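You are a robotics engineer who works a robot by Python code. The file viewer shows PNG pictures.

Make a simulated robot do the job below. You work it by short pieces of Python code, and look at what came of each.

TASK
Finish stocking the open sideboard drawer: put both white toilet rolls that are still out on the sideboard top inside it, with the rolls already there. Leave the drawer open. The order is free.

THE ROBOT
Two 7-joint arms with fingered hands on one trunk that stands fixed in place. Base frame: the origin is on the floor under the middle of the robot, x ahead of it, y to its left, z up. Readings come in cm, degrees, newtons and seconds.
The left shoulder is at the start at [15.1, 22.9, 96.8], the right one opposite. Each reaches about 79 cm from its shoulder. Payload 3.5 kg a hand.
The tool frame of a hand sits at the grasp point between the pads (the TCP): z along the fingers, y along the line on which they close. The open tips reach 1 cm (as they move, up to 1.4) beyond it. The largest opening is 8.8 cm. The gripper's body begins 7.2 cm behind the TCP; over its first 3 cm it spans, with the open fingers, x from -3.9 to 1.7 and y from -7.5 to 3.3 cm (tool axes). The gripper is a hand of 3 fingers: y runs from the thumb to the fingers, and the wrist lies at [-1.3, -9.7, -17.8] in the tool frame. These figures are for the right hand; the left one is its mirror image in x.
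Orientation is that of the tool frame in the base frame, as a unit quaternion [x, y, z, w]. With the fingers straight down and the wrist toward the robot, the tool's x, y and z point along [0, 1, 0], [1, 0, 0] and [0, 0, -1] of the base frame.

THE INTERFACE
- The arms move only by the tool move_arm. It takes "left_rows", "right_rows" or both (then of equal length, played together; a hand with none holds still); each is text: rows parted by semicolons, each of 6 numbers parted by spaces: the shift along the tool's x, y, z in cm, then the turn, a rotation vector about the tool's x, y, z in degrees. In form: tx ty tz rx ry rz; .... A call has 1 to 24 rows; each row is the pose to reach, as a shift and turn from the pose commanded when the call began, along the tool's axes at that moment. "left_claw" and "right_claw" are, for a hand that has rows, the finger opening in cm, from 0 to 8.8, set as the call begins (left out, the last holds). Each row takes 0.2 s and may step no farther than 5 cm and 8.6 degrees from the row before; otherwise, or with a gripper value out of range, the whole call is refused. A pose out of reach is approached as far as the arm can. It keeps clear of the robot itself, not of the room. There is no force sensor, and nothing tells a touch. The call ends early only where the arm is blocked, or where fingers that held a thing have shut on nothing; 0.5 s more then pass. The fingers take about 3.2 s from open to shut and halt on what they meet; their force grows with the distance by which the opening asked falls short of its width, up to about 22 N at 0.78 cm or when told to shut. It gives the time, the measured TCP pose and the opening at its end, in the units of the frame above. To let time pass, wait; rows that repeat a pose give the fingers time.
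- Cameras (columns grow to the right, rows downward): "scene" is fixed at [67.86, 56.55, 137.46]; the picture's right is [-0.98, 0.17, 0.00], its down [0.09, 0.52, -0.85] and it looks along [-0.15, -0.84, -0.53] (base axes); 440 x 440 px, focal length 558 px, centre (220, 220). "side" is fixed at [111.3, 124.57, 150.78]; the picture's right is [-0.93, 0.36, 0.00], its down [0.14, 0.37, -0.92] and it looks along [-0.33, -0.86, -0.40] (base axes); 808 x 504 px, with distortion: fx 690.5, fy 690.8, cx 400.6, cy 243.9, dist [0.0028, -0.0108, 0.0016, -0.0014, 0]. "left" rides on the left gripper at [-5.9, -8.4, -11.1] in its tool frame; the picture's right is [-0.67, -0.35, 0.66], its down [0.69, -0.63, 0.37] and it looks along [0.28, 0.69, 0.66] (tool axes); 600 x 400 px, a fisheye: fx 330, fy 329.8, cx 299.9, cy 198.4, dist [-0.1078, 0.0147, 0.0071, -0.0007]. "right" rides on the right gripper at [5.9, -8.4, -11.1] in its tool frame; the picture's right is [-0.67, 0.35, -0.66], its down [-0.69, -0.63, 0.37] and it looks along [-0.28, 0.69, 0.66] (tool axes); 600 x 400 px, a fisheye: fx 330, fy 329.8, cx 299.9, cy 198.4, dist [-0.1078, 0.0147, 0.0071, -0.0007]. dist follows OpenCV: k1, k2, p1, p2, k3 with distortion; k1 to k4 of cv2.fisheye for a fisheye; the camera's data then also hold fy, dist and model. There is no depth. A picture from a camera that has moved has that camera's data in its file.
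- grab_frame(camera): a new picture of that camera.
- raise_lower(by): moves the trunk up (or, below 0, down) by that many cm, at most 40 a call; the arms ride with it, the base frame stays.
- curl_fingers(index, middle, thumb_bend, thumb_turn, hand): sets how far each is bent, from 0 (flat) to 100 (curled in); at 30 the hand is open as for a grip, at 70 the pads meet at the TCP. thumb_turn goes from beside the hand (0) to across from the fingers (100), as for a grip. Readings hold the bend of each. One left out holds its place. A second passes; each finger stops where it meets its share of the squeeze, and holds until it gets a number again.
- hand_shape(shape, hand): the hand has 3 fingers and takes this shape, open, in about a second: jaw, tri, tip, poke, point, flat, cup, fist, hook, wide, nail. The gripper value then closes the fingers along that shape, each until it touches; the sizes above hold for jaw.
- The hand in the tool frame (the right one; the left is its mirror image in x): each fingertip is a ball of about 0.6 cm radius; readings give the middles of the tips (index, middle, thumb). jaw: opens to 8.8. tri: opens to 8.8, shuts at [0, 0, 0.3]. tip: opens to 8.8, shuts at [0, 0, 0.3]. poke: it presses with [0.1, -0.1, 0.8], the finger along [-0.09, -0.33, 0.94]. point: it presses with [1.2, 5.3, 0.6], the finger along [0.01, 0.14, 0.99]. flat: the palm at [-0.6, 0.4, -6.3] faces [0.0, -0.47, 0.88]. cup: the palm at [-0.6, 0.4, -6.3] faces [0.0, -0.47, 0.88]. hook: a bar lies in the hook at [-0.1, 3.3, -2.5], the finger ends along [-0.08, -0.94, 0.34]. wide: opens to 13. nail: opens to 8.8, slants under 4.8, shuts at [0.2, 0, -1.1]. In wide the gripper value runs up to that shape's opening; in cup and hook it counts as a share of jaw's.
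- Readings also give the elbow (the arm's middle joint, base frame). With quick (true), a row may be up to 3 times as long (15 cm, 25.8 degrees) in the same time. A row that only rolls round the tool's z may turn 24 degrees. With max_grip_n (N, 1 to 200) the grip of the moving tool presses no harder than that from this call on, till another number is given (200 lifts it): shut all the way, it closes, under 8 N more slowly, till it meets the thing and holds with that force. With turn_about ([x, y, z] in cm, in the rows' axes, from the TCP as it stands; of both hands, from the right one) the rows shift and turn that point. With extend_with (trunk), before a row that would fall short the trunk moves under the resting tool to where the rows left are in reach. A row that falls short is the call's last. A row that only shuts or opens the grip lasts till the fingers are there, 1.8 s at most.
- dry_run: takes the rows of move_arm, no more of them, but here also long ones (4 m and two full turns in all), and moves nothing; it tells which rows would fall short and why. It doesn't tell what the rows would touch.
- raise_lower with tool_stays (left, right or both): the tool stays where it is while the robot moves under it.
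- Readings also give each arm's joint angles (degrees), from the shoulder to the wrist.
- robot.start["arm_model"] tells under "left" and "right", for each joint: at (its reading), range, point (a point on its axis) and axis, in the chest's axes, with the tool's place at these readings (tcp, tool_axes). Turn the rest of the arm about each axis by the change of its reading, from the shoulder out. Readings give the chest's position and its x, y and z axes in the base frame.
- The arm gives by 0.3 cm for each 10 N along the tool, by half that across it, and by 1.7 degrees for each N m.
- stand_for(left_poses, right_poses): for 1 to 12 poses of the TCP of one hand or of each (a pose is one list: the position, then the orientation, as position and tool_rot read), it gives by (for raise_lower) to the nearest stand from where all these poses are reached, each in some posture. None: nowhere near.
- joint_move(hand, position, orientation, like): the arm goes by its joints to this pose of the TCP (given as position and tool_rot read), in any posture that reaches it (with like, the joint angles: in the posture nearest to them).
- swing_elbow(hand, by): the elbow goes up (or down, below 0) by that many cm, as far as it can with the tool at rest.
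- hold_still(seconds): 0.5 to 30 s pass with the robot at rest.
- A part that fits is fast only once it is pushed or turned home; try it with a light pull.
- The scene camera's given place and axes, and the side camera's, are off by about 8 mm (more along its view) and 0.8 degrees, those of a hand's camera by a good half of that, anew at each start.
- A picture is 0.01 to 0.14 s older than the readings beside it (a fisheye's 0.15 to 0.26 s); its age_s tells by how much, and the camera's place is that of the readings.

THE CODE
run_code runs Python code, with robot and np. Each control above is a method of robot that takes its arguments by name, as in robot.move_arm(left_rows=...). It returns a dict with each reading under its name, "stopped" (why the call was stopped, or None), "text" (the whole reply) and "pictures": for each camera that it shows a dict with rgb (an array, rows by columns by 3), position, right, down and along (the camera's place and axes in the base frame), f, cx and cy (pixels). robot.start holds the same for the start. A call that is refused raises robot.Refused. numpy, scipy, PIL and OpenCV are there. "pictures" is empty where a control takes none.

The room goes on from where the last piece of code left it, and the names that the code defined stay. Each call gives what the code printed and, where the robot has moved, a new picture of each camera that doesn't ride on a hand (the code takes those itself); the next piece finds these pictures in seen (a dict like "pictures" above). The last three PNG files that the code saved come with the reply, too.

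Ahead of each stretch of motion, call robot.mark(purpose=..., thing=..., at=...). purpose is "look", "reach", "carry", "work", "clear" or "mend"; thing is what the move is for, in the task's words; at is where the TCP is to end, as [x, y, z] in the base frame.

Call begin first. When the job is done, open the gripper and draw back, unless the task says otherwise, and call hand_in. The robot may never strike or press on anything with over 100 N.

Request:
begin()

```text
The code runs in /workdir/runs/start0.
time: 0.0
left_position: [49.09, 5.91, 111.61]
left_tool_rot: [0.706, 0.708, 0.0, 0.0]
left_gripper_width: 8.77
left_shape: jaw
left_bend: [30.0, 30.0, 30.0, 97.0]
left_fingertips: [[-0.53, 4.88, 0.21], [0.92, 4.98, 0.32], [0.07, -4.97, 0.15]]
left_joint angles: [160.7, 59.0, -78.8, 96.4, 145.4, -122.8, 115.1]
left_elbow: [33.26, 32.88, 118.72]
right_position: [43.95, -34.62, 109.85]
right_tool_rot: [0.706, 0.708, -0.001, -0.001]
right_gripper_width: 8.75
right_shape: jaw
right_bend: [30.0, 30.0, 30.0, 97.0]
right_fingertips: [[0.49, 4.89, 0.22], [-0.91, 4.95, 0.29], [0.05, -5.01, 0.06]]
right_joint angles: [62.5, 142.4, -5.9, 103.9, 159.1, -91.3, 48.5]
right_elbow: [9.48, -44.16, 115.24]
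trunk travel left (down, up): [-5.4, 40.1]
chest position: [9.7, -0.07, 95.19]
chest axes: [[0.9116, 0.0005, -0.411], [-0.0002, 1.0, 0.0009], [0.411, -0.0007, 0.9116]]
at 0 s; pictures: scene, side
```

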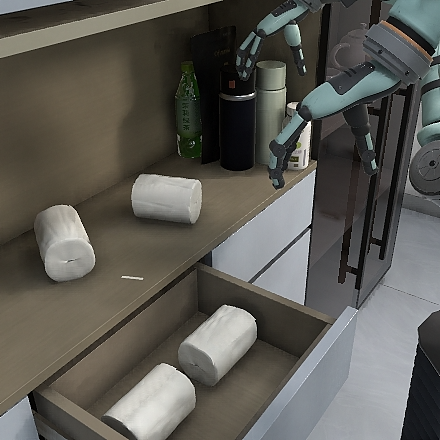

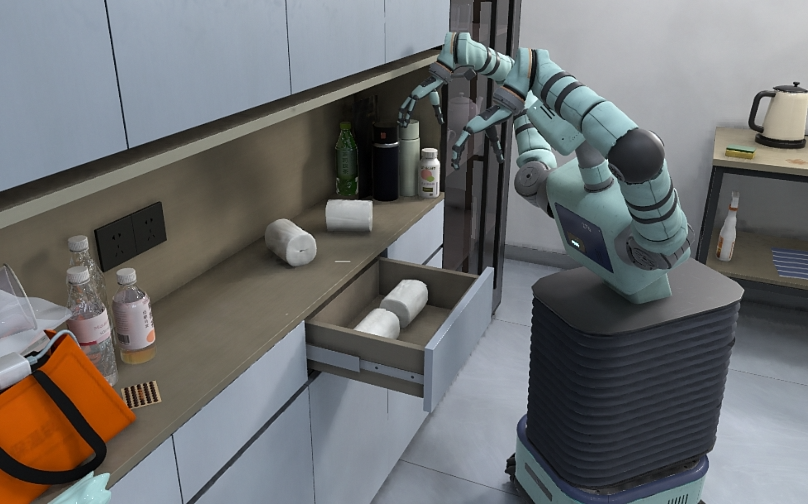

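```python
from PIL import Image
import cv2
print(robot.start.keys())
print(robot.start['arm_model'])
P={}
for c in ['scene','side','left','right']:
    r=robot.grab_frame(camera=c)
    p=r['pictures'][c]; P[c]=p
    print(c,{k:v for k,v in p.items() if k!='rgb'})
Image.fromarray(P['scene']['rgb']).resize((1320,1320),Image.LANCZOS).save('scene.png')
Image.fromarray(P['left']['rgb']).resize((1200,800),Image.LANCZOS).save('left.png')
Image.fromarray(P['right']['rgb']).resize((1200,800),Image.LANCZOS).save('right.png')
```

```text
dict_keys(['stopped', 'text', 'time', 'left_position', 'left_tool_rot', 'left_gripper_width', 'left_shape', 'left_bend', 'left_fingertips', 'left_joint angles', 'left_elbow', 'right_position', 'right_tool_rot', 'right_gripper_width', 'right_shape', 'right_bend', 'right_fingertips', 'right_joint angles', 'right_elbow', 'trunk travel left (down, up)', 'chest position', 'chest axes', 'pictures', 'arm_model'])
{'left': {'at': [160.66, 58.99, -78.83, 96.41, 145.44, -122.8, 115.13], 'range': [[-66.0, 170.0], [-23.0, 147.0], [-147.0, 147.0], [2.0, 144.0], [-164.0, 164.0], [-164.0, 164.0], [-172.0, 172.0]], 'point': [[3.59, 17.38, -0.01], [4.23, 22.98, 3.68], [6.43, 26.86, 11.54], [11.66, 33.32, 31.13], [12.4, 25.64, 36.83], [12.49, 7.33, 43.36], [17.32, 7.32, 40.73]], 'axis': [[0.0009, -0.9556, -0.2948], [-0.9449, -0.0973, 0.3126], [-0.2435, -0.4295, -0.8696], [0.9694, -0.0786, -0.2326], [-0.0042, 0.942, -0.3356], [-0.814, 0.3669, -0.4503], [-0.8785, 0.0007, 0.4778]], 'slides': [False, False, False, False, False, False, False], 'tcp': [28.67, 6.04, 31.18], 'tool_axes': [[-0.0001, 1.0, -0.0016], [0.9103, 0.0008, 0.414], [0.414, -0.0015, -0.9103]]}, 'right': {'at': [62.51, 142.45, -5.86, 103.92, 159.1, -91.26, 48.49], 'range': [[-66.0, 170.0], [-23.0, 147.0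], [-147.0, 147.0], [2.0, 144.0], [-164.0, 164.0], [-164.0, 164.0], [-172.0, 172.0]], 'point': [[3.57, -17.22, 0.01], [5.33, -23.64, 1.05], [0.69, -29.97, 5.52], [-8.63, -44.18, 18.32], [-3.86, -42.75, 26.52], [8.54, -35.82, 39.79], [13.37, -35.82, 37.16]], 'axis': [[-0.0016, -0.9551, 0.2963], [-0.4582, -0.2627, -0.8492], [-0.5144, -0.7008, 0.4943], [-0.6744, 0.6866, 0.2716], [0.6379, 0.3565, 0.6826], [0.7498, -0.5728, 0.3312], [0.8782, -0.0001, -0.4782]], 'slides': [False, False, False, False, False, False, False], 'tcp': [24.71, -34.56, 27.61], 'tool_axes': [[-0.0007, 1.0, -0.0016], [0.9105, 0.0013, 0.4136], [0.4136, -0.0012, -0.9105]]}}
scene {'position': array([ 67.86,  56.55, 137.46]), 'right': array([-0.985 ,  0.1723,  0.    ]), 'down': array([ 0.0908,  0.5189, -0.85  ]), 'along': array([-0.1465, -0.8373, -0.5268]), 'f': 557.9, 'cx': 220.0, 'cy': 220.0, 'age_s': 0.022}
side {'position': array([111.3 , 124.57, 150.78]), 'right': array([-0.9347,  0.3553,  0.    ]), 'down': array([ 0.1415,  0.3721, -0.9173]), 'along': array([-0.3259, -0.8575, -0.3981]), 'f': 690.5, 'cx': 400.6, 'cy': 243.9, 'fy': 690.8, 'dist': array([ 0.0028, -0.0108,  0.0016, -0.0014,  0.    ]), 'model': 'radial', 'age_s': 0.037}
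left {'position': array([ 4.0690e+01, -3.0000e-02,  1.2282e+02]), 'right': array([-0.3477, -0.6696, -0.6563]), 'down': array([-0.63  ,  0.6852, -0.3655]), 'along': array([ 0.6945,  0.2864, -0.6601]), 'f': 330.0, 'cx': 299.9, 'cy': 198.4, 'fy': 329.8, 'dist': array([-0.1078,  0.0147,  0.0071, -0.0007]), 'model': 'fisheye', 'age_s': 0.189}
right {'position': array([ 35.75, -28.89, 120.94]), 'right': array([ 0.3498, -0.6695,  0.6552]), 'down': array([-0.6292, -0.6861, -0.3652]), 'along': array([ 0.694 , -0.2845, -0.6613]), 'f': 330.0, 'cx': 299.9, 'cy': 198.4, 'fy': 329.8, 'dist': array([-0.1078,  0.0147,  0.0071, -0.0007]), 'model': 'fisheye', 'age_s': 0.202}
at 0 s; pictures: scene.png, left.png, right.png
```

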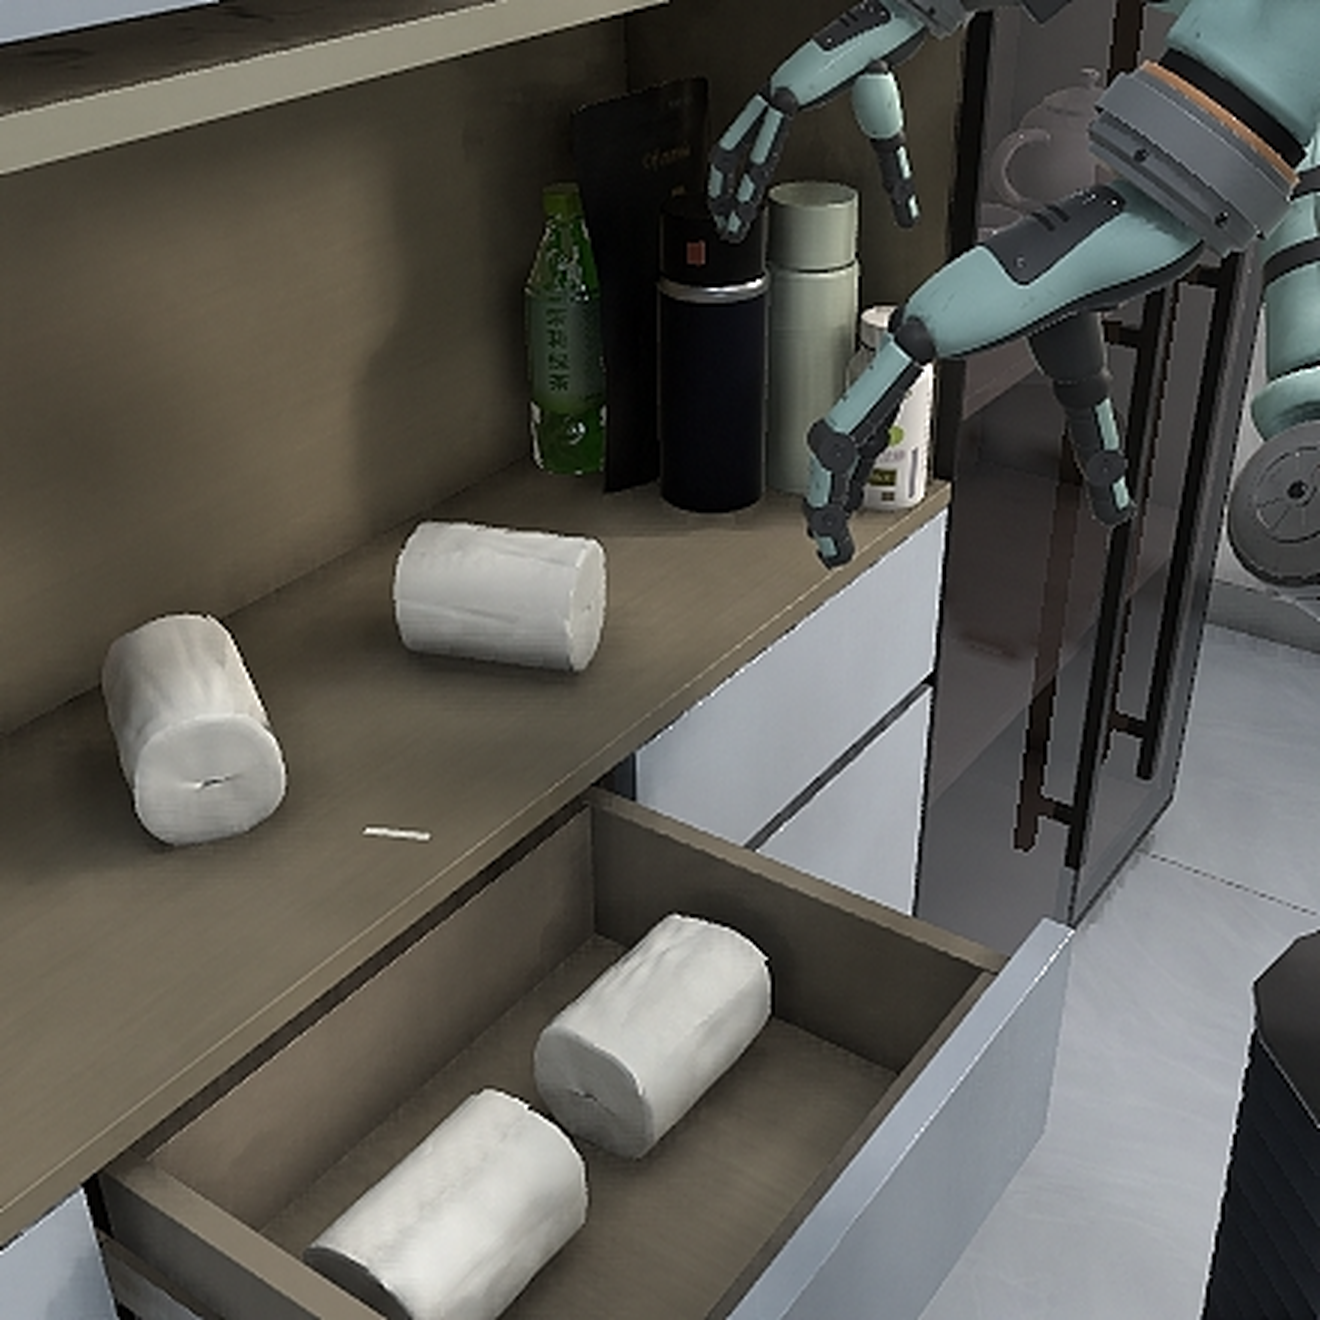

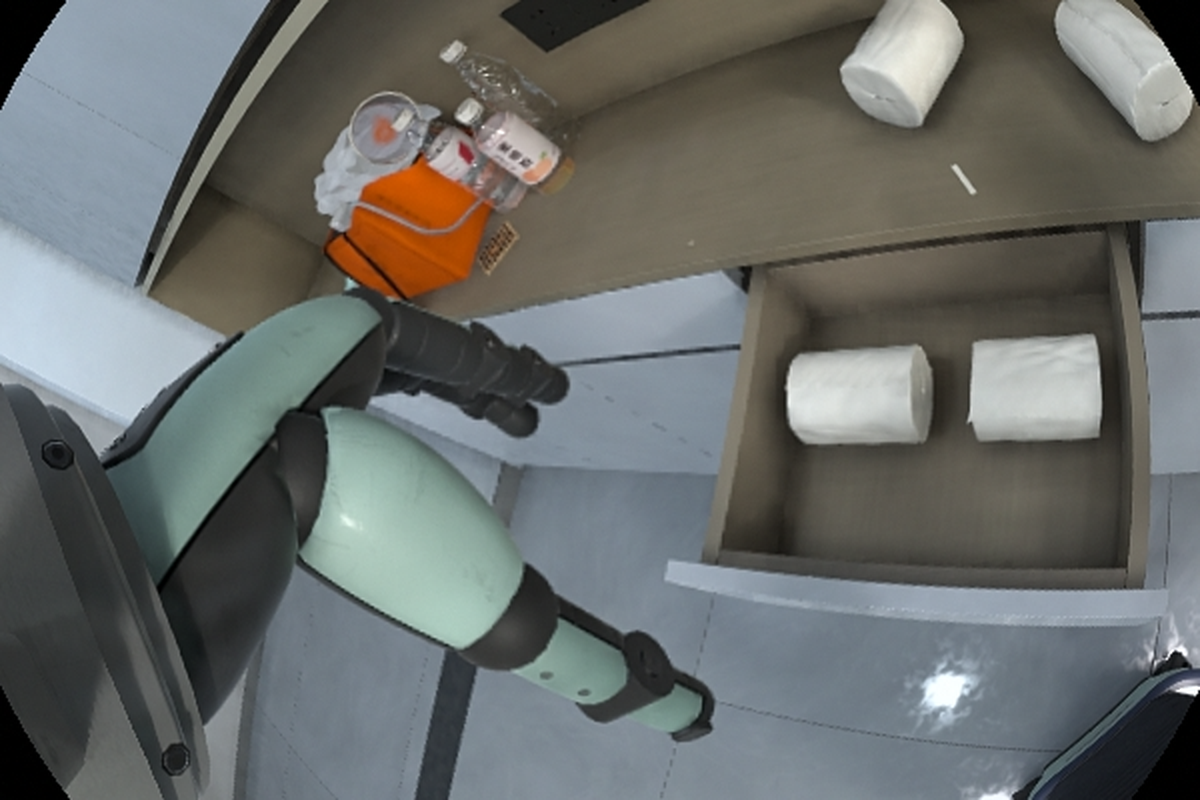

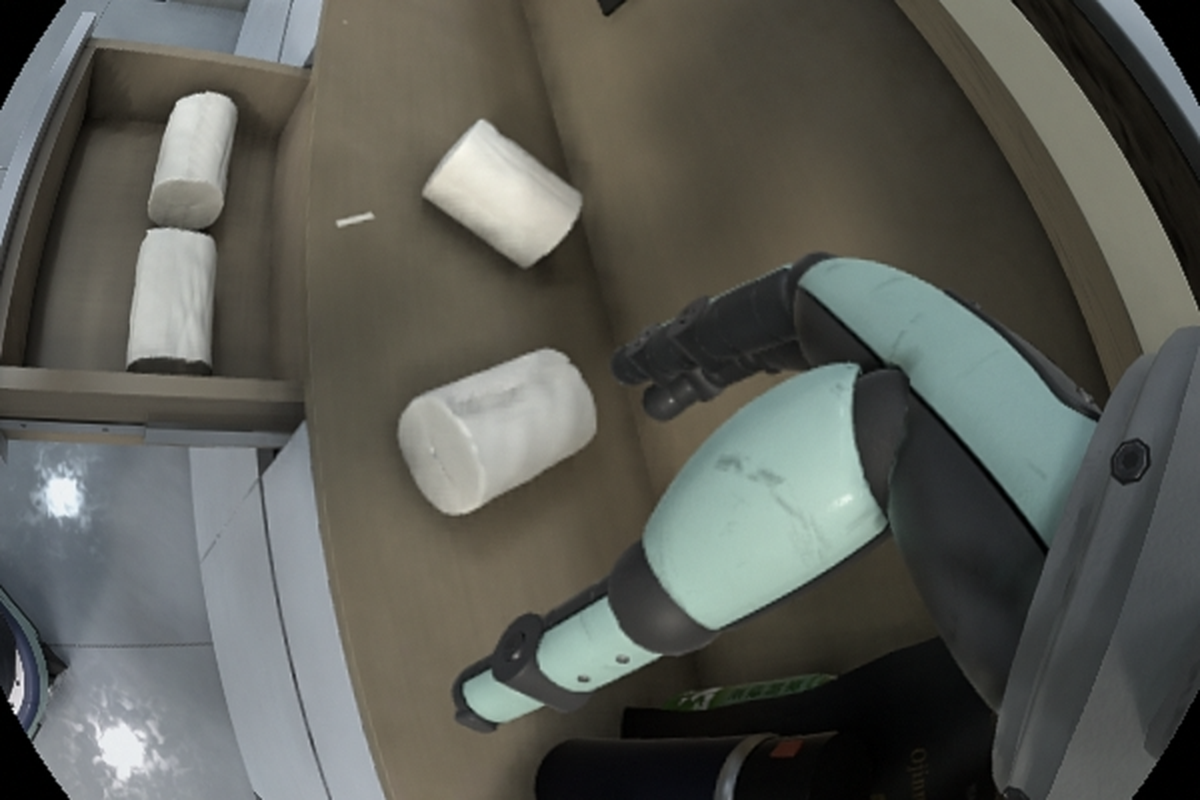

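```python
from scipy.spatial.transform import Rotation as Rot
from scipy.optimize import least_squares
np.set_printoptions(precision=2,suppress=True)
def K(p): return np.array([[p['f'],0,p['cx']],[0,p.get('fy',p['f']),p['cy']],[0,0,1.]])
def RC(p): return np.array([p['right'],p['down'],p['along']])
def ray(p,uv):
    uv=np.array(uv,float).reshape(1,1,2)
    m=p.get('model')
    if m=='fisheye': n=cv2.fisheye.undistortPoints(uv,K(p),np.array(p['dist'],float))[0,0]
    elif m=='radial': n=cv2.undistortPoints(uv,K(p),np.array(p['dist'],float))[0,0]
    else: n=(uv[0,0]-[p['cx'],p['cy']])/p['f']
    d=RC(p).T@np.array([n[0],n[1],1.]); return np.array(p['position'],float),d/np.linalg.norm(d)
def proj(p,X):
    X=np.array(X,float).reshape(-1,3)
    c=(X-p['position'])@RC(p).T
    m=p.get('model')
    if m=='fisheye':
        r=np.hypot(c[:,0],c[:,1]); th=np.arctan2(r,c[:,2]); k=p['dist']
        td=th*(1+k[0]*th**2+k[1]*th**4+k[2]*th**6+k[3]*th**8)
        return np.c_[p['f']*td*c[:,0]/r+p['cx'],p['fy']*td*c[:,1]/r+p['cy']]
    if m=='radial': return cv2.projectPoints(c,np.zeros(3),np.zeros(3),K(p),np.array(p['dist'],float))[0].reshape(-1,2)
    return c[:,:2]/c[:,2:]*p['f']+[p['cx'],p['cy']]
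def tri(obs):
    A=np.zeros((3,3));b=np.zeros(3)
    for p,uv in obs:
        o,d=ray(p,uv);M=np.eye(3)-np.outer(d,d);A+=M;b+=M@o
    X=np.linalg.solve(A,b)
    return X,[np.round(proj(p,X)[0]-uv,1) for p,uv in obs]
def onz(p,uv,z):
    o,d=ray(p,uv);return o+d*(z-o[2])/d[2]
def crop(p,box,s,name,pts=None):
    im=Image.fromarray(p['rgb']).crop(box).resize(((box[2]-box[0])*s,(box[3]-box[1])*s),Image.BICUBIC)
    a=np.array(im)
    for x in range((box[0]+19)//20*20,box[2],20):
        X=int((x-box[0]+.5)*s); cv2.line(a,(X,0),(X,8),(255,255,0),1); cv2.putText(a,str(x),(X-12,20),0,0.4,(255,255,0),1)
    for y in range((box[1]+19)//20*20,box[3],20):
        Y=int((y-box[1]+.5)*s); cv2.line(a,(0,Y),(8,Y),(255,255,0),1); cv2.putText(a,str(y),(10,Y+4),0,0.4,(255,255,0),1)
    if pts is not None:
        for u in pts:
            cv2.circle(a,(int((u[0]-box[0]+.5)*s),int((u[1]-box[1]+.5)*s)),1,(255,0,0),-1)
    if name: Image.fromarray(a).save(name)
    return a
crop(P['side'],(240,170,520,430),5,'side.png')
S=lambda x,y:(P['scene'],((x+.5)/3-.5,(y+.5)/3-.5))
L=lambda x,y:(P['left'],((x+.5)/2-.5,(y+.5)/2-.5))
R_=lambda x,y:(P['right'],((x+.5)/2-.5,(y+.5)/2-.5))
print('strip a',tri([S(364,831),L(953,166),R_(373,215)]))
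print('strip b',tri([S(429,836),L(973,193),R_(337,224)]))
print('rollA face',tri([S(210,782),L(882,97)]))
print('rollB face',tri([S(589,607),L(1166,100),R_(440,460)]))
print('drawer far inner back top',tri([S(590,806),L(1106,230),R_(303,382)]))
print('drawer near inner back top',tri([S(150,1160),L(768,270),R_(309,80)]))
print('drawer far inner front top',tri([S(982,972),L(1128,567),R_(24,368)]))
print('drawer far inner back bottom',tri([S(596,933),L(1107,293)]))
print('front panel far top outer',tri([S(1073,927),L(1163,616)]))
```

```text
strip a (array([ 72.37, -19.75,  81.35]), [array([-6.8, -5.5]), array([2.9, 4.1]), array([-4. ,  0.4])])
strip b (array([ 68.89, -18.48,  81.45]), [array([-7.1, -5.3]), array([3.1, 4.7]), array([-3.8,  0.2])])
rollA face (array([ 79.61, -19.83,  85.53]), [array([-3.7, -5.6]), array([2.1, 5.8])])
rollB face (array([ 57.6 , -35.99,  85.19]), [array([-6.6, -5.7]), array([2.8, 5.3]), array([-5.9,  1.2])])
drawer far inner back top (array([ 59.25, -25.55,  77.05]), [array([-7.4, -4.7]), array([2.7, 5.4]), array([-4.1,  0.6])])
drawer near inner back top (array([83.06, -1.56, 77.26]), [array([-8. , -6.4]), array([2.6, 4.5]), array([-2.3,  0.1])])
drawer far inner front top (array([41.21, -7.71, 75.96]), [array([-13. ,  -1.4]), array([0.7, 0.5]), array([-10. ,   3.7])])
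drawer far inner back bottom (array([ 58.92, -24.49,  67.78]), [array([-5.5, -4.4]), array([1.6, 7.3])])
front panel far top outer (array([35.72, -6.79, 79.05]), [array([-6.6, -1.3]), array([0.8, 7.5])])
at 0 s; pictures: side.png
```

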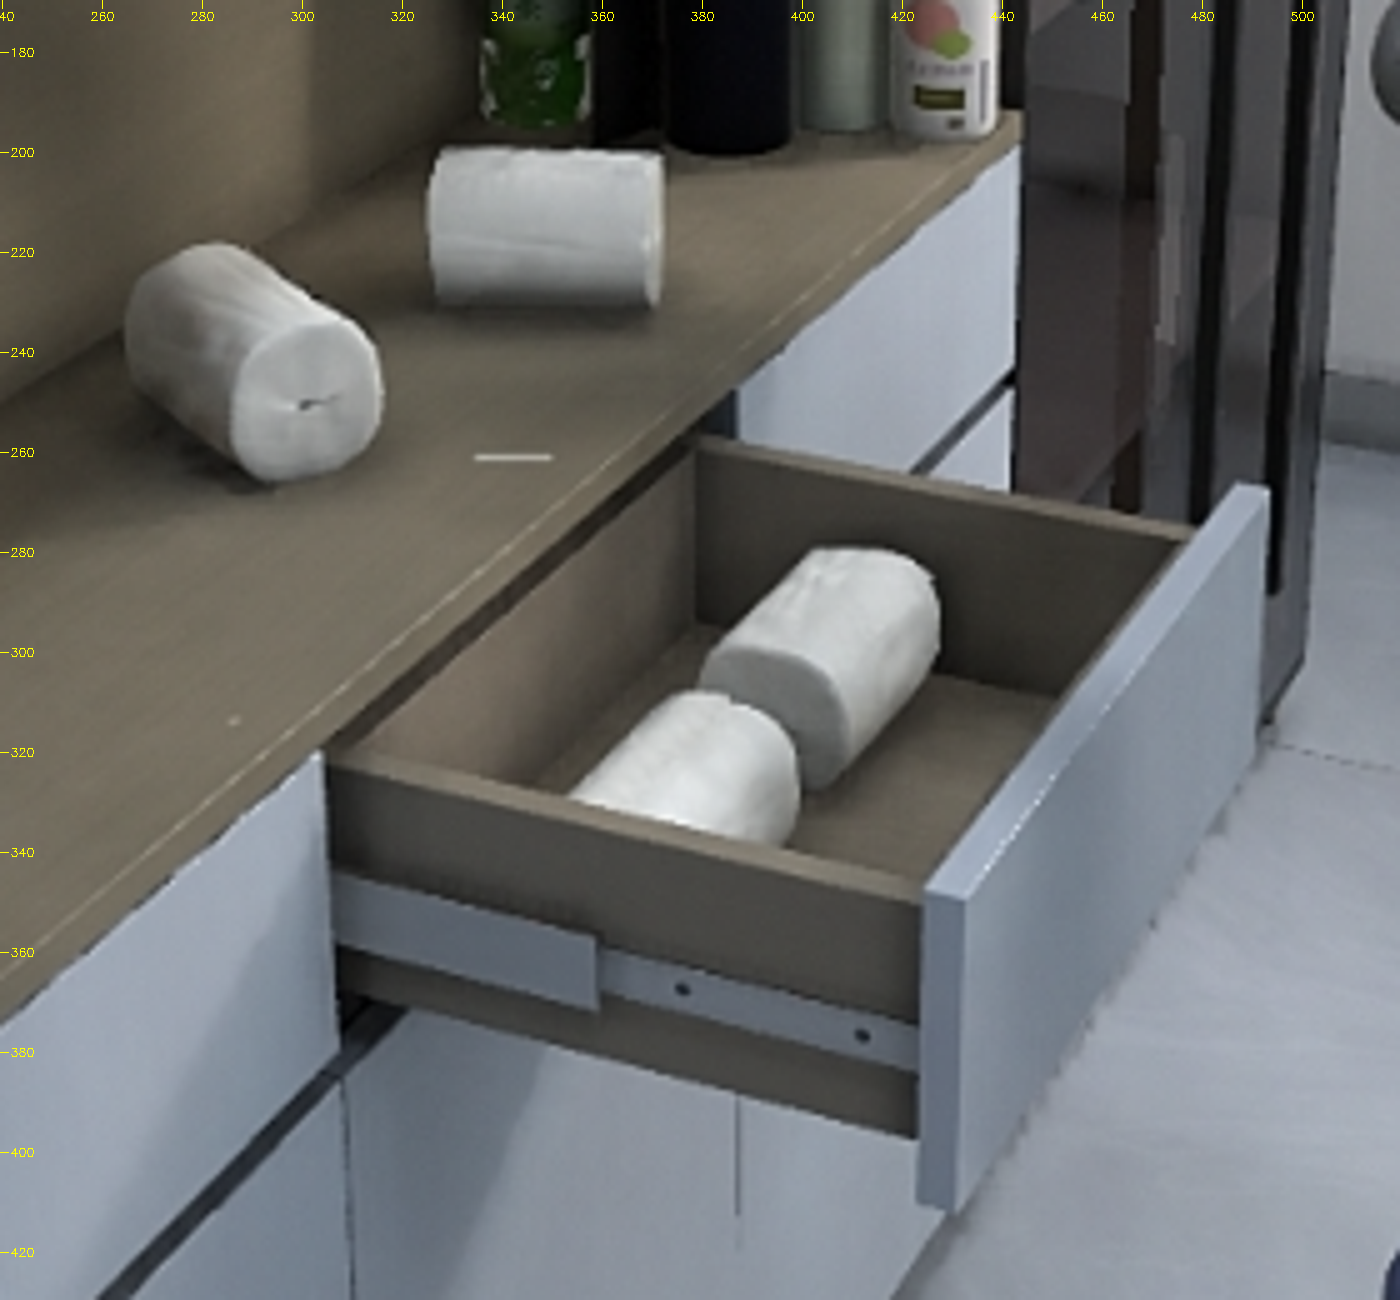

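```python
st=robot.start
def tips(r,h): return np.array(r[h+'_position'])+Rot.from_quat(r[h+'_tool_rot']).apply(r[h+'_fingertips'])
T=np.r_[tips(st,'left'),tips(st,'right')]
print(T)
for c in P: print(c,proj(P[c],T))
crop(P['scene'],(220,20,400,200),7,'a.png',proj(P['scene'],T))
crop(P['side'],(385,70,525,185),9,'b.png',proj(P['side'],T))
a=crop(P['left'],(220,160,400,390),5,None,proj(P['left'],T[:3]))
b=crop(P['right'],(200,160,380,390),5,None,proj(P['right'],T[3:]))
Image.fromarray(np.hstack([a,b])).save('c.png')
```

```text
[[ 53.97   5.39 111.4 ]
 [ 54.07   6.84 111.29]
 [ 44.12   5.97 111.46]
 [ 48.84 -34.12 109.62]
 [ 48.9  -35.52 109.55]
 [ 38.94 -34.58 109.8 ]]
scene [[266.33 166.16]
 [268.78 173.36]
 [357.47 160.92]
 [238.61  69.98]
 [236.58  67.99]
 [294.99  65.1 ]]
side [[457.39 161.34]
 [460.08 163.92]
 [502.9  156.84]
 [408.57 123.57]
 [406.3  122.63]
 [443.94 119.18]]
left [[286.31 189.82]
 [270.51 207.05]
 [356.63 352.22]
 [627.85 -72.24]
 [629.95 -75.97]
 [734.49 -41.26]]
right [[  69.81 -118.91]
 [  65.6  -121.01]
 [ -21.77 -112.2 ]
 [ 311.91  189.03]
 [ 327.76  206.06]
 [ 238.3   353.5 ]]
at 0 s; pictures: a.png, b.png, c.png
```

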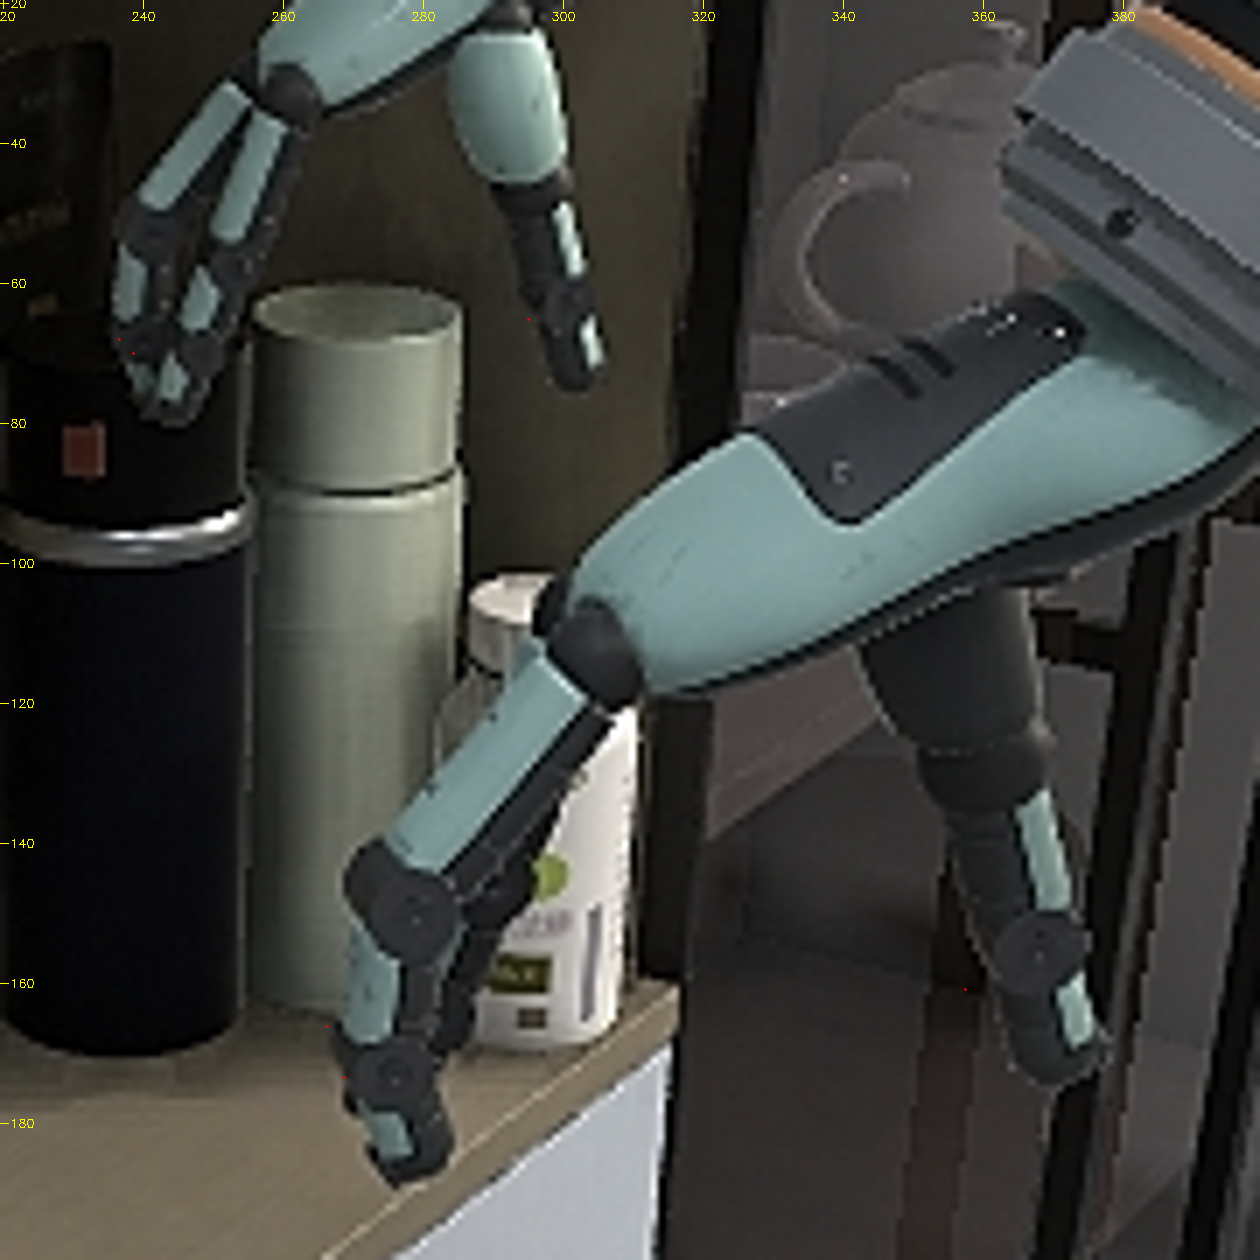

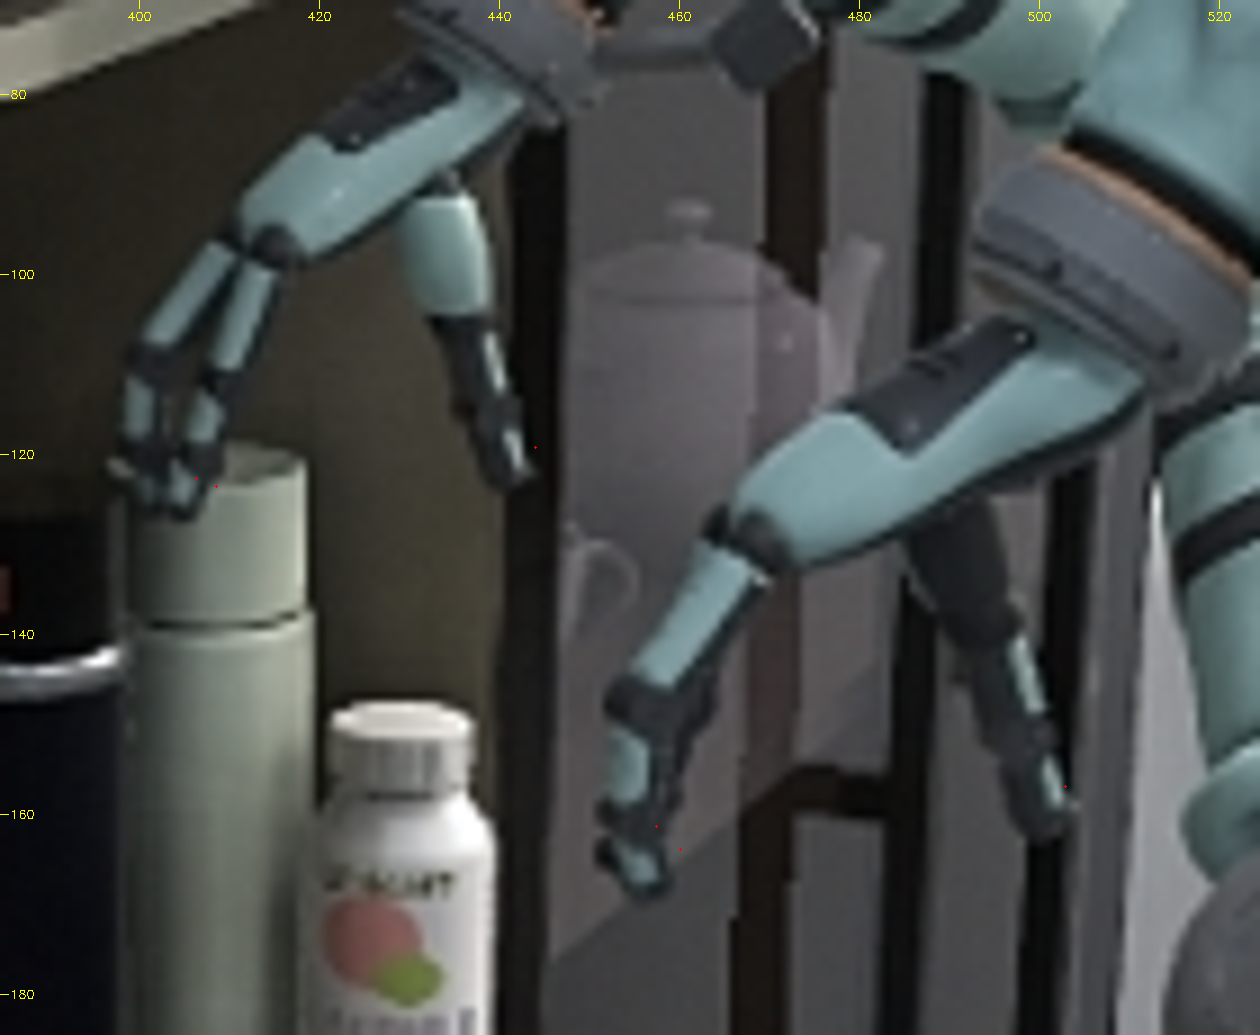

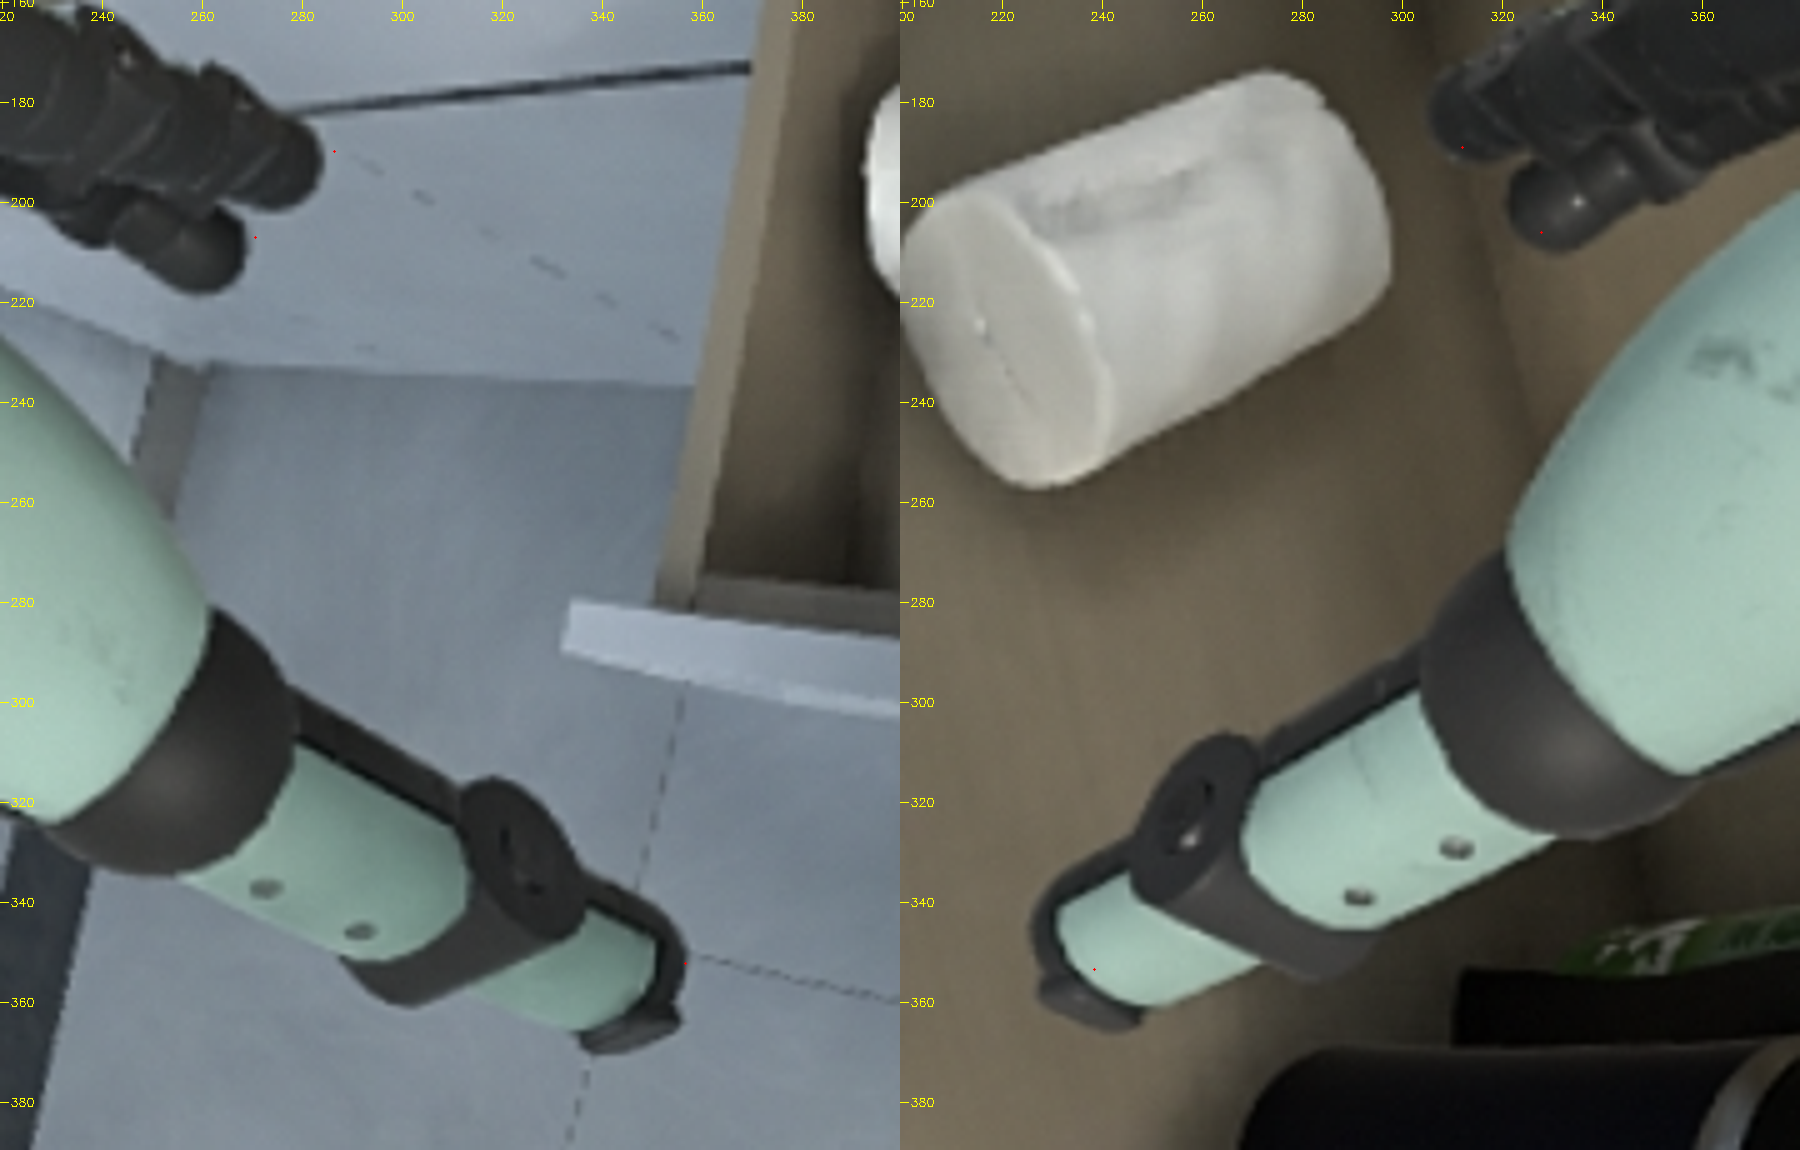

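```python
s_=lambda x,y:('scene',((x+.5)/3-.5,(y+.5)/3-.5))
l_=lambda x,y:('left',((x+.5)/2-.5,(y+.5)/2-.5))
r_=lambda x,y:('right',((x+.5)/2-.5,(y+.5)/2-.5))
d_=lambda x,y:('side',(240+(x+.5)/5-.5,170+(y+.5)/5-.5))
feat={
'stripa':[s_(364,831),l_(953,166),r_(373,215),d_(475,457)],
'stripb':[s_(429,836),l_(973,193),r_(337,224),d_(552,457)],
'dot':[l_(691,243),r_(345,21),d_(234,720)],
'A':[s_(207,783),l_(881,97),d_(308,404)],
'B':[s_(589,607),l_(1166,100),r_(440,460)],
'fbt':[s_(590,806),l_(1106,230),d_(695,449)],
'fbb':[s_(596,933),l_(1108,293),d_(696,622)],
'nbt':[s_(149,1160),l_(768,269),d_(366,755)],
'pfo':[s_(1073,927),l_(1163,616),d_(1270,489)],
'pfi':[s_(1045,919),l_(1168,590),d_(1237,483)],
'pno':[l_(664,579),d_(965,897),r_(94,14)],
'pni':[l_(668,560),d_(924,888)],
'fft':[s_(982,972),l_(1128,568)],
'nft':[l_(721,549),r_(98,50)],
'ctr':[s_(949,484),d_(1020,113)],
'C':[s_(585,1096)],
}
feat.pop('C')
known=[(T[1],'scene',(278.6,182.5)),(T[2],'scene',(370,168.7)),(T[3],'scene',(245,76.5)),(T[5],'scene',(302,71.7)),
(T[1],'side',(456.3,166)),(T[2],'side',(499.6,160)),(T[3],'side',(404.8,124.8)),(T[4],'side',(402,124)),(T[5],'side',(441,121.3)),
(T[0],'left',(274.5,192)),(T[1],'left',(259,209)),(T[2],'left',(342,353)),
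(T[3],'right',(315,182.5)),(T[4],'right',(331,200.5)),(T[5],'right',(240.5,347))]
cams=['scene','side','left','right']
def adj(p,v):
    q=dict(p); Rm=Rot.from_rotvec(np.radians(v[3:])).as_matrix()
    q['position']=p['position']+v[:3]
    for k in ['right','down','along']: q[k]=Rm@p[k]
    return q
names=list(feat)
X0=np.array([tri([(P[c],uv) for c,uv in feat[n]])[0] for n in names])
def res(x,verbose=False):
    Q={c:adj(P[c],x[6*i:6*i+6]) for i,c in enumerate(cams)}
    X=dict(zip(names,x[24:].reshape(-1,3)));r=[]
    for n in names:
        for c,uv in feat[n]:
            e=proj(Q[c],X[n])[0]-uv; r+=list(e/0.7)
            if verbose: print(n,c,e)
    for Xk,c,uv in known:
        e=proj(Q[c],Xk)[0]-uv; r+=list(e/(1.0 if c in cams[:2] else 2.5))
        if verbose: print('tip',c,e)
    for i,c in enumerate(cams):
        s=0.7 if i<2 else 0.35
        r+=list(x[6*i:6*i+6]/s)
    for a,b in [('stripa','dot'),('stripb','dot'),('ctr','dot'),('fbt','nbt'),('fft','nft'),('fft','fbt'),('pfo','pno'),('pfi','pni'),('pfo','pfi')]:
        r.append((X[a][2]-X[b][2])/0.15)
    r+=list((X['fbt']-X['fbb'])[:2]/0.1)
    return np.array(r)
sol=least_squares(res,np.r_[np.zeros(24),X0.ravel()],loss='soft_l1')
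res(sol.x,True)
print(sol.x[:24].reshape(4,6))
X=dict(zip(names,sol.x[24:].reshape(-1,3)))
for n in X: print(n,X[n])
Q={c:adj(P[c],sol.x[6*i:6*i+6]) for i,c in enumerate(cams)}
```

```text
stripa scene [ 0.29 -0.02]
stripa left [-0.18 -0.48]
stripa right [ 0.1  -0.14]
stripa side [0.26 0.29]
stripb scene [0.06 0.22]
stripb left [0.16 0.04]
stripb right [ 0.42 -0.2 ]
stripb side [ 0.24 -0.06]
dot left [-0.3  0. ]
dot right [0.25 0.81]
dot side [0.24 0.33]
A scene [0.52 0.04]
A left [-0.25 -0.31]
A side [-0.27  0.3 ]
B scene [-0.39 -0.54]
B left [-0.04  0.37]
B right [-0.11  0.08]
fbt scene [-0.21  0.02]
fbt left [0.16 0.5 ]
fbt side [-0.07  0.16]
fbb scene [-0.48  0.02]
fbb left [ 0.45 -0.09]
fbb side [0.14 0.06]
nbt scene [0.11 0.01]
nbt left [0.03 1.02]
nbt side [-1.5  -1.08]
pfo scene [-0.04  1.19]
pfo left [ 0.33 -0.06]
pfo side [-0.05 -0.24]
pfi scene [-0.15 -0.08]
pfi left [-0.07  0.05]
pfi side [ 0.21 -0.21]
pno left [ 0.2  -0.08]
pno side [-0.52 -0.06]
pno right [-4.  -0.7]
pni left [0.02 0.04]
pni side [-0.04  0.01]
fft scene [ 0.28 -0.28]
fft left [-0.31 -0.15]
nft left [-0.02 -0.07]
nft right [-0.09  0.  ]
ctr scene [-0.09  0.05]
ctr side [ 0.12 -0.13]
tip scene [-0.   -0.21]
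tip scene [-0.45  0.1 ]
tip scene [0.17 0.14]
tip scene [ 0.3  -0.47]
tip side [0.64 0.21]
tip side [ 0.04 -0.85]
tip side [0.16 0.66]
tip side [0.68 0.51]
tip side [-0.71 -0.19]
tip left [ 0.51 -1.01]
tip left [ 0.73 -0.94]
tip left [-0.39  0.41]
tip right [-0.8   1.54]
tip right [-0.98  0.55]
tip right [ 0.73 -0.61]
[[ 0.12 -1.58 -0.46 -0.74 -0.43  0.24]
 [ 0.35 -0.34  0.25  0.02  0.21 -0.41]
 [-0.17 -0.49 -0.25  0.05  0.41 -0.04]
 [-0.3  -0.17 -0.06  0.44  0.06  0.07]]
stripa [ 72.09 -20.11  82.05]
stripb [ 68.66 -18.88  82.11]
dot [88.4   1.05 82.12]
A [ 79.92 -20.84  85.73]
B [ 57.58 -36.25  85.75]
fbt [ 59.12 -25.79  77.94]
fbb [ 59.11 -25.77  68.13]
nbt [82.63 -2.23 77.9 ]
pfo [36.23 -7.56 80.04]
pfi [37.31 -8.76 80.  ]
pno [64.7  20.68 79.99]
pni [65.85 19.6  80.01]
fft [40.83 -7.71 77.87]
nft [64.62 15.99 77.86]
ctr [ 27.14 -56.49  82.11]
at 0 s; pictures: none, as the robot has not moved
```

```python
U=np.array([1,1,0])/2**.5; V=np.array([1,-1,0])/2**.5; Z=np.array([0,0,1.])
W=np.array([V,U,Z])  # base -> (v,u,z)
def vuz(X): return np.array(X)@W.T
def base(v,u,z): return v*V+u*U+z*Z
def rollpts(c,yaw,Ln,a,b,n=2.4,ph=0,N=48):
    ax=np.array([np.cos(np.radians(yaw)),np.sin(np.radians(yaw)),0]); sd=np.cross(Z,ax)
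    t=np.linspace(0,2*np.pi,N,endpoint=False)
    x=a*np.sign(np.cos(t))*abs(np.cos(t))**(2/n); y=b*np.sign(np.sin(t))*abs(np.sin(t))**(2/n)
    ph=np.radians(ph); x,y=x*np.cos(ph)-y*np.sin(ph),x*np.sin(ph)+y*np.cos(ph)
    ring=np.outer(x,sd)+np.outer(y,Z)
    return np.r_[c+ring+ax*Ln/2,c+ring-ax*Ln/2]
def seg(p,pts,grow=7):
    img=p['rgb']; s=3
    uv=proj(p,pts); hull=cv2.convexHull(((uv+.5)*s-.5).astype(np.int32))
    big=cv2.resize(img,None,fx=s,fy=s,interpolation=cv2.INTER_CUBIC)
    m=np.zeros(big.shape[:2],np.uint8); cv2.fillConvexPoly(m,hull,1)
    k=lambda n:cv2.getStructuringElement(cv2.MORPH_ELLIPSE,(2*n*s+1,)*2)
    g=np.zeros_like(m); g[cv2.dilate(m,k(grow))>0]=2; g[m>0]=3; g[cv2.erode(m,k(grow-2))>0]=1
    x,y,w,h=cv2.boundingRect(cv2.dilate(m,k(grow+8)))
    gg=g[y:y+h,x:x+w].copy()
    cv2.grabCut(big[y:y+h,x:x+w].copy(),gg,None,np.zeros((1,65)),np.zeros((1,65)),4,cv2.GC_INIT_WITH_MASK)
    cs,_=cv2.findContours((gg%2).astype(np.uint8),cv2.RETR_EXTERNAL,cv2.CHAIN_APPROX_NONE)
    c=max(cs,key=cv2.contourArea)[:,0]+[x,y]
    c=(c+.5)/s-.5
    c=c[(c[:,0]>1)&(c[:,1]>1)&(c[:,0]<img.shape[1]-2)&(c[:,1]<img.shape[0]-2)]
    return c[::6]
def fitroll(x0,views):
    cs=[seg(p,rollpts(x0[:3],*x0[3:])) for p in views]
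    def r(x):
        pts=rollpts(x[:3],*x[3:]);o=[]
        N=len(pts)//2; pts=np.r_[pts,(pts[:N]+pts[N:])/2]
        for p,c in zip(views,cs):
            h=cv2.convexHull(proj(p,pts).astype(np.float32))
            o+=[cv2.pointPolygonTest(h,(float(a),float(b)),True) for a,b in c]
        return np.r_[o,(x[7]-2.4)*3,x[8]/20]
    s=least_squares(r,x0,loss='cauchy',f_scale=0.8,jac=lambda x:np.array([(r(x+e*.03)-r(x-e*.03))/.06 for e in np.eye(9)]).T)
    return s.x,cs,np.median(abs(s.fun))
Sq=lambda x,y:(Q['scene'],((x+.5)/3-.5,(y+.5)/3-.5))
Lq=lambda x,y:(Q['left'],((x+.5)/2-.5,(y+.5)/2-.5))
Rq=lambda x,y:(Q['right'],((x+.5)/2-.5,(y+.5)/2-.5))
cA=tri([Sq(190,725),Rq(503,192)])[0]; cB=tri([Sq(500,595),Rq(500,428)])[0]
cC=tri([Sq(655,1030),Lq(1036,388)])[0]; cD=tri([Lq(858,396),Rq(195,158)])[0]
yaw=lambda d:np.degrees(np.arctan2(d[1],d[0]))
rolls={};ims=[]
for n,c,y,vs in [('A',cA,yaw(cA-X['A']),cams),('B',cB,yaw(cB-X['B']),cams),('C',cC,45,['scene','left']),('D',cD,45,['scene','left','right'])]:
    x,cs,e=fitroll(np.r_[c,y,11.5,3.8,3.6,2.4,0],[Q[v] for v in vs])
    rolls[n]=x;print(n,x,vuz(x[:3]),e)
    row=[]
    for v in cams:
        u=proj(Q[v],x[:3])[0].astype(int)
        row.append(crop(Q[v],(u[0]-60,u[1]-55,u[0]+60,u[1]+55),3,None,proj(Q[v],rollpts(x[:3],*x[3:]))))
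    ims.append(np.hstack(row))
Image.fromarray(np.vstack(ims)).save('a.png')
crop(Q['side'],(0,0,560,320),3,'b.png')
```

```text
A [ 81.2  -26.29  85.97 -76.26  11.54   3.93   3.77   2.6   -3.59] [76.01 38.83 85.97] 0.29849987660538724
B [ 62.72 -38.25  85.95 -23.73  11.17   3.97   3.95   2.31  -1.86] [71.39 17.3  85.95] 0.2890187548129348
C [ 57.42 -12.49  72.08  44.53  11.63   3.74   3.55   3.26   3.74] [49.43 31.77 72.08] 0.22783175189202745
D [69.37 -0.46 72.12 45.22 11.31  3.96  4.14  2.45 -6.08] [49.38 48.72 72.12] 0.3439893230419439
at 0 s; pictures: a.png, b.png
```

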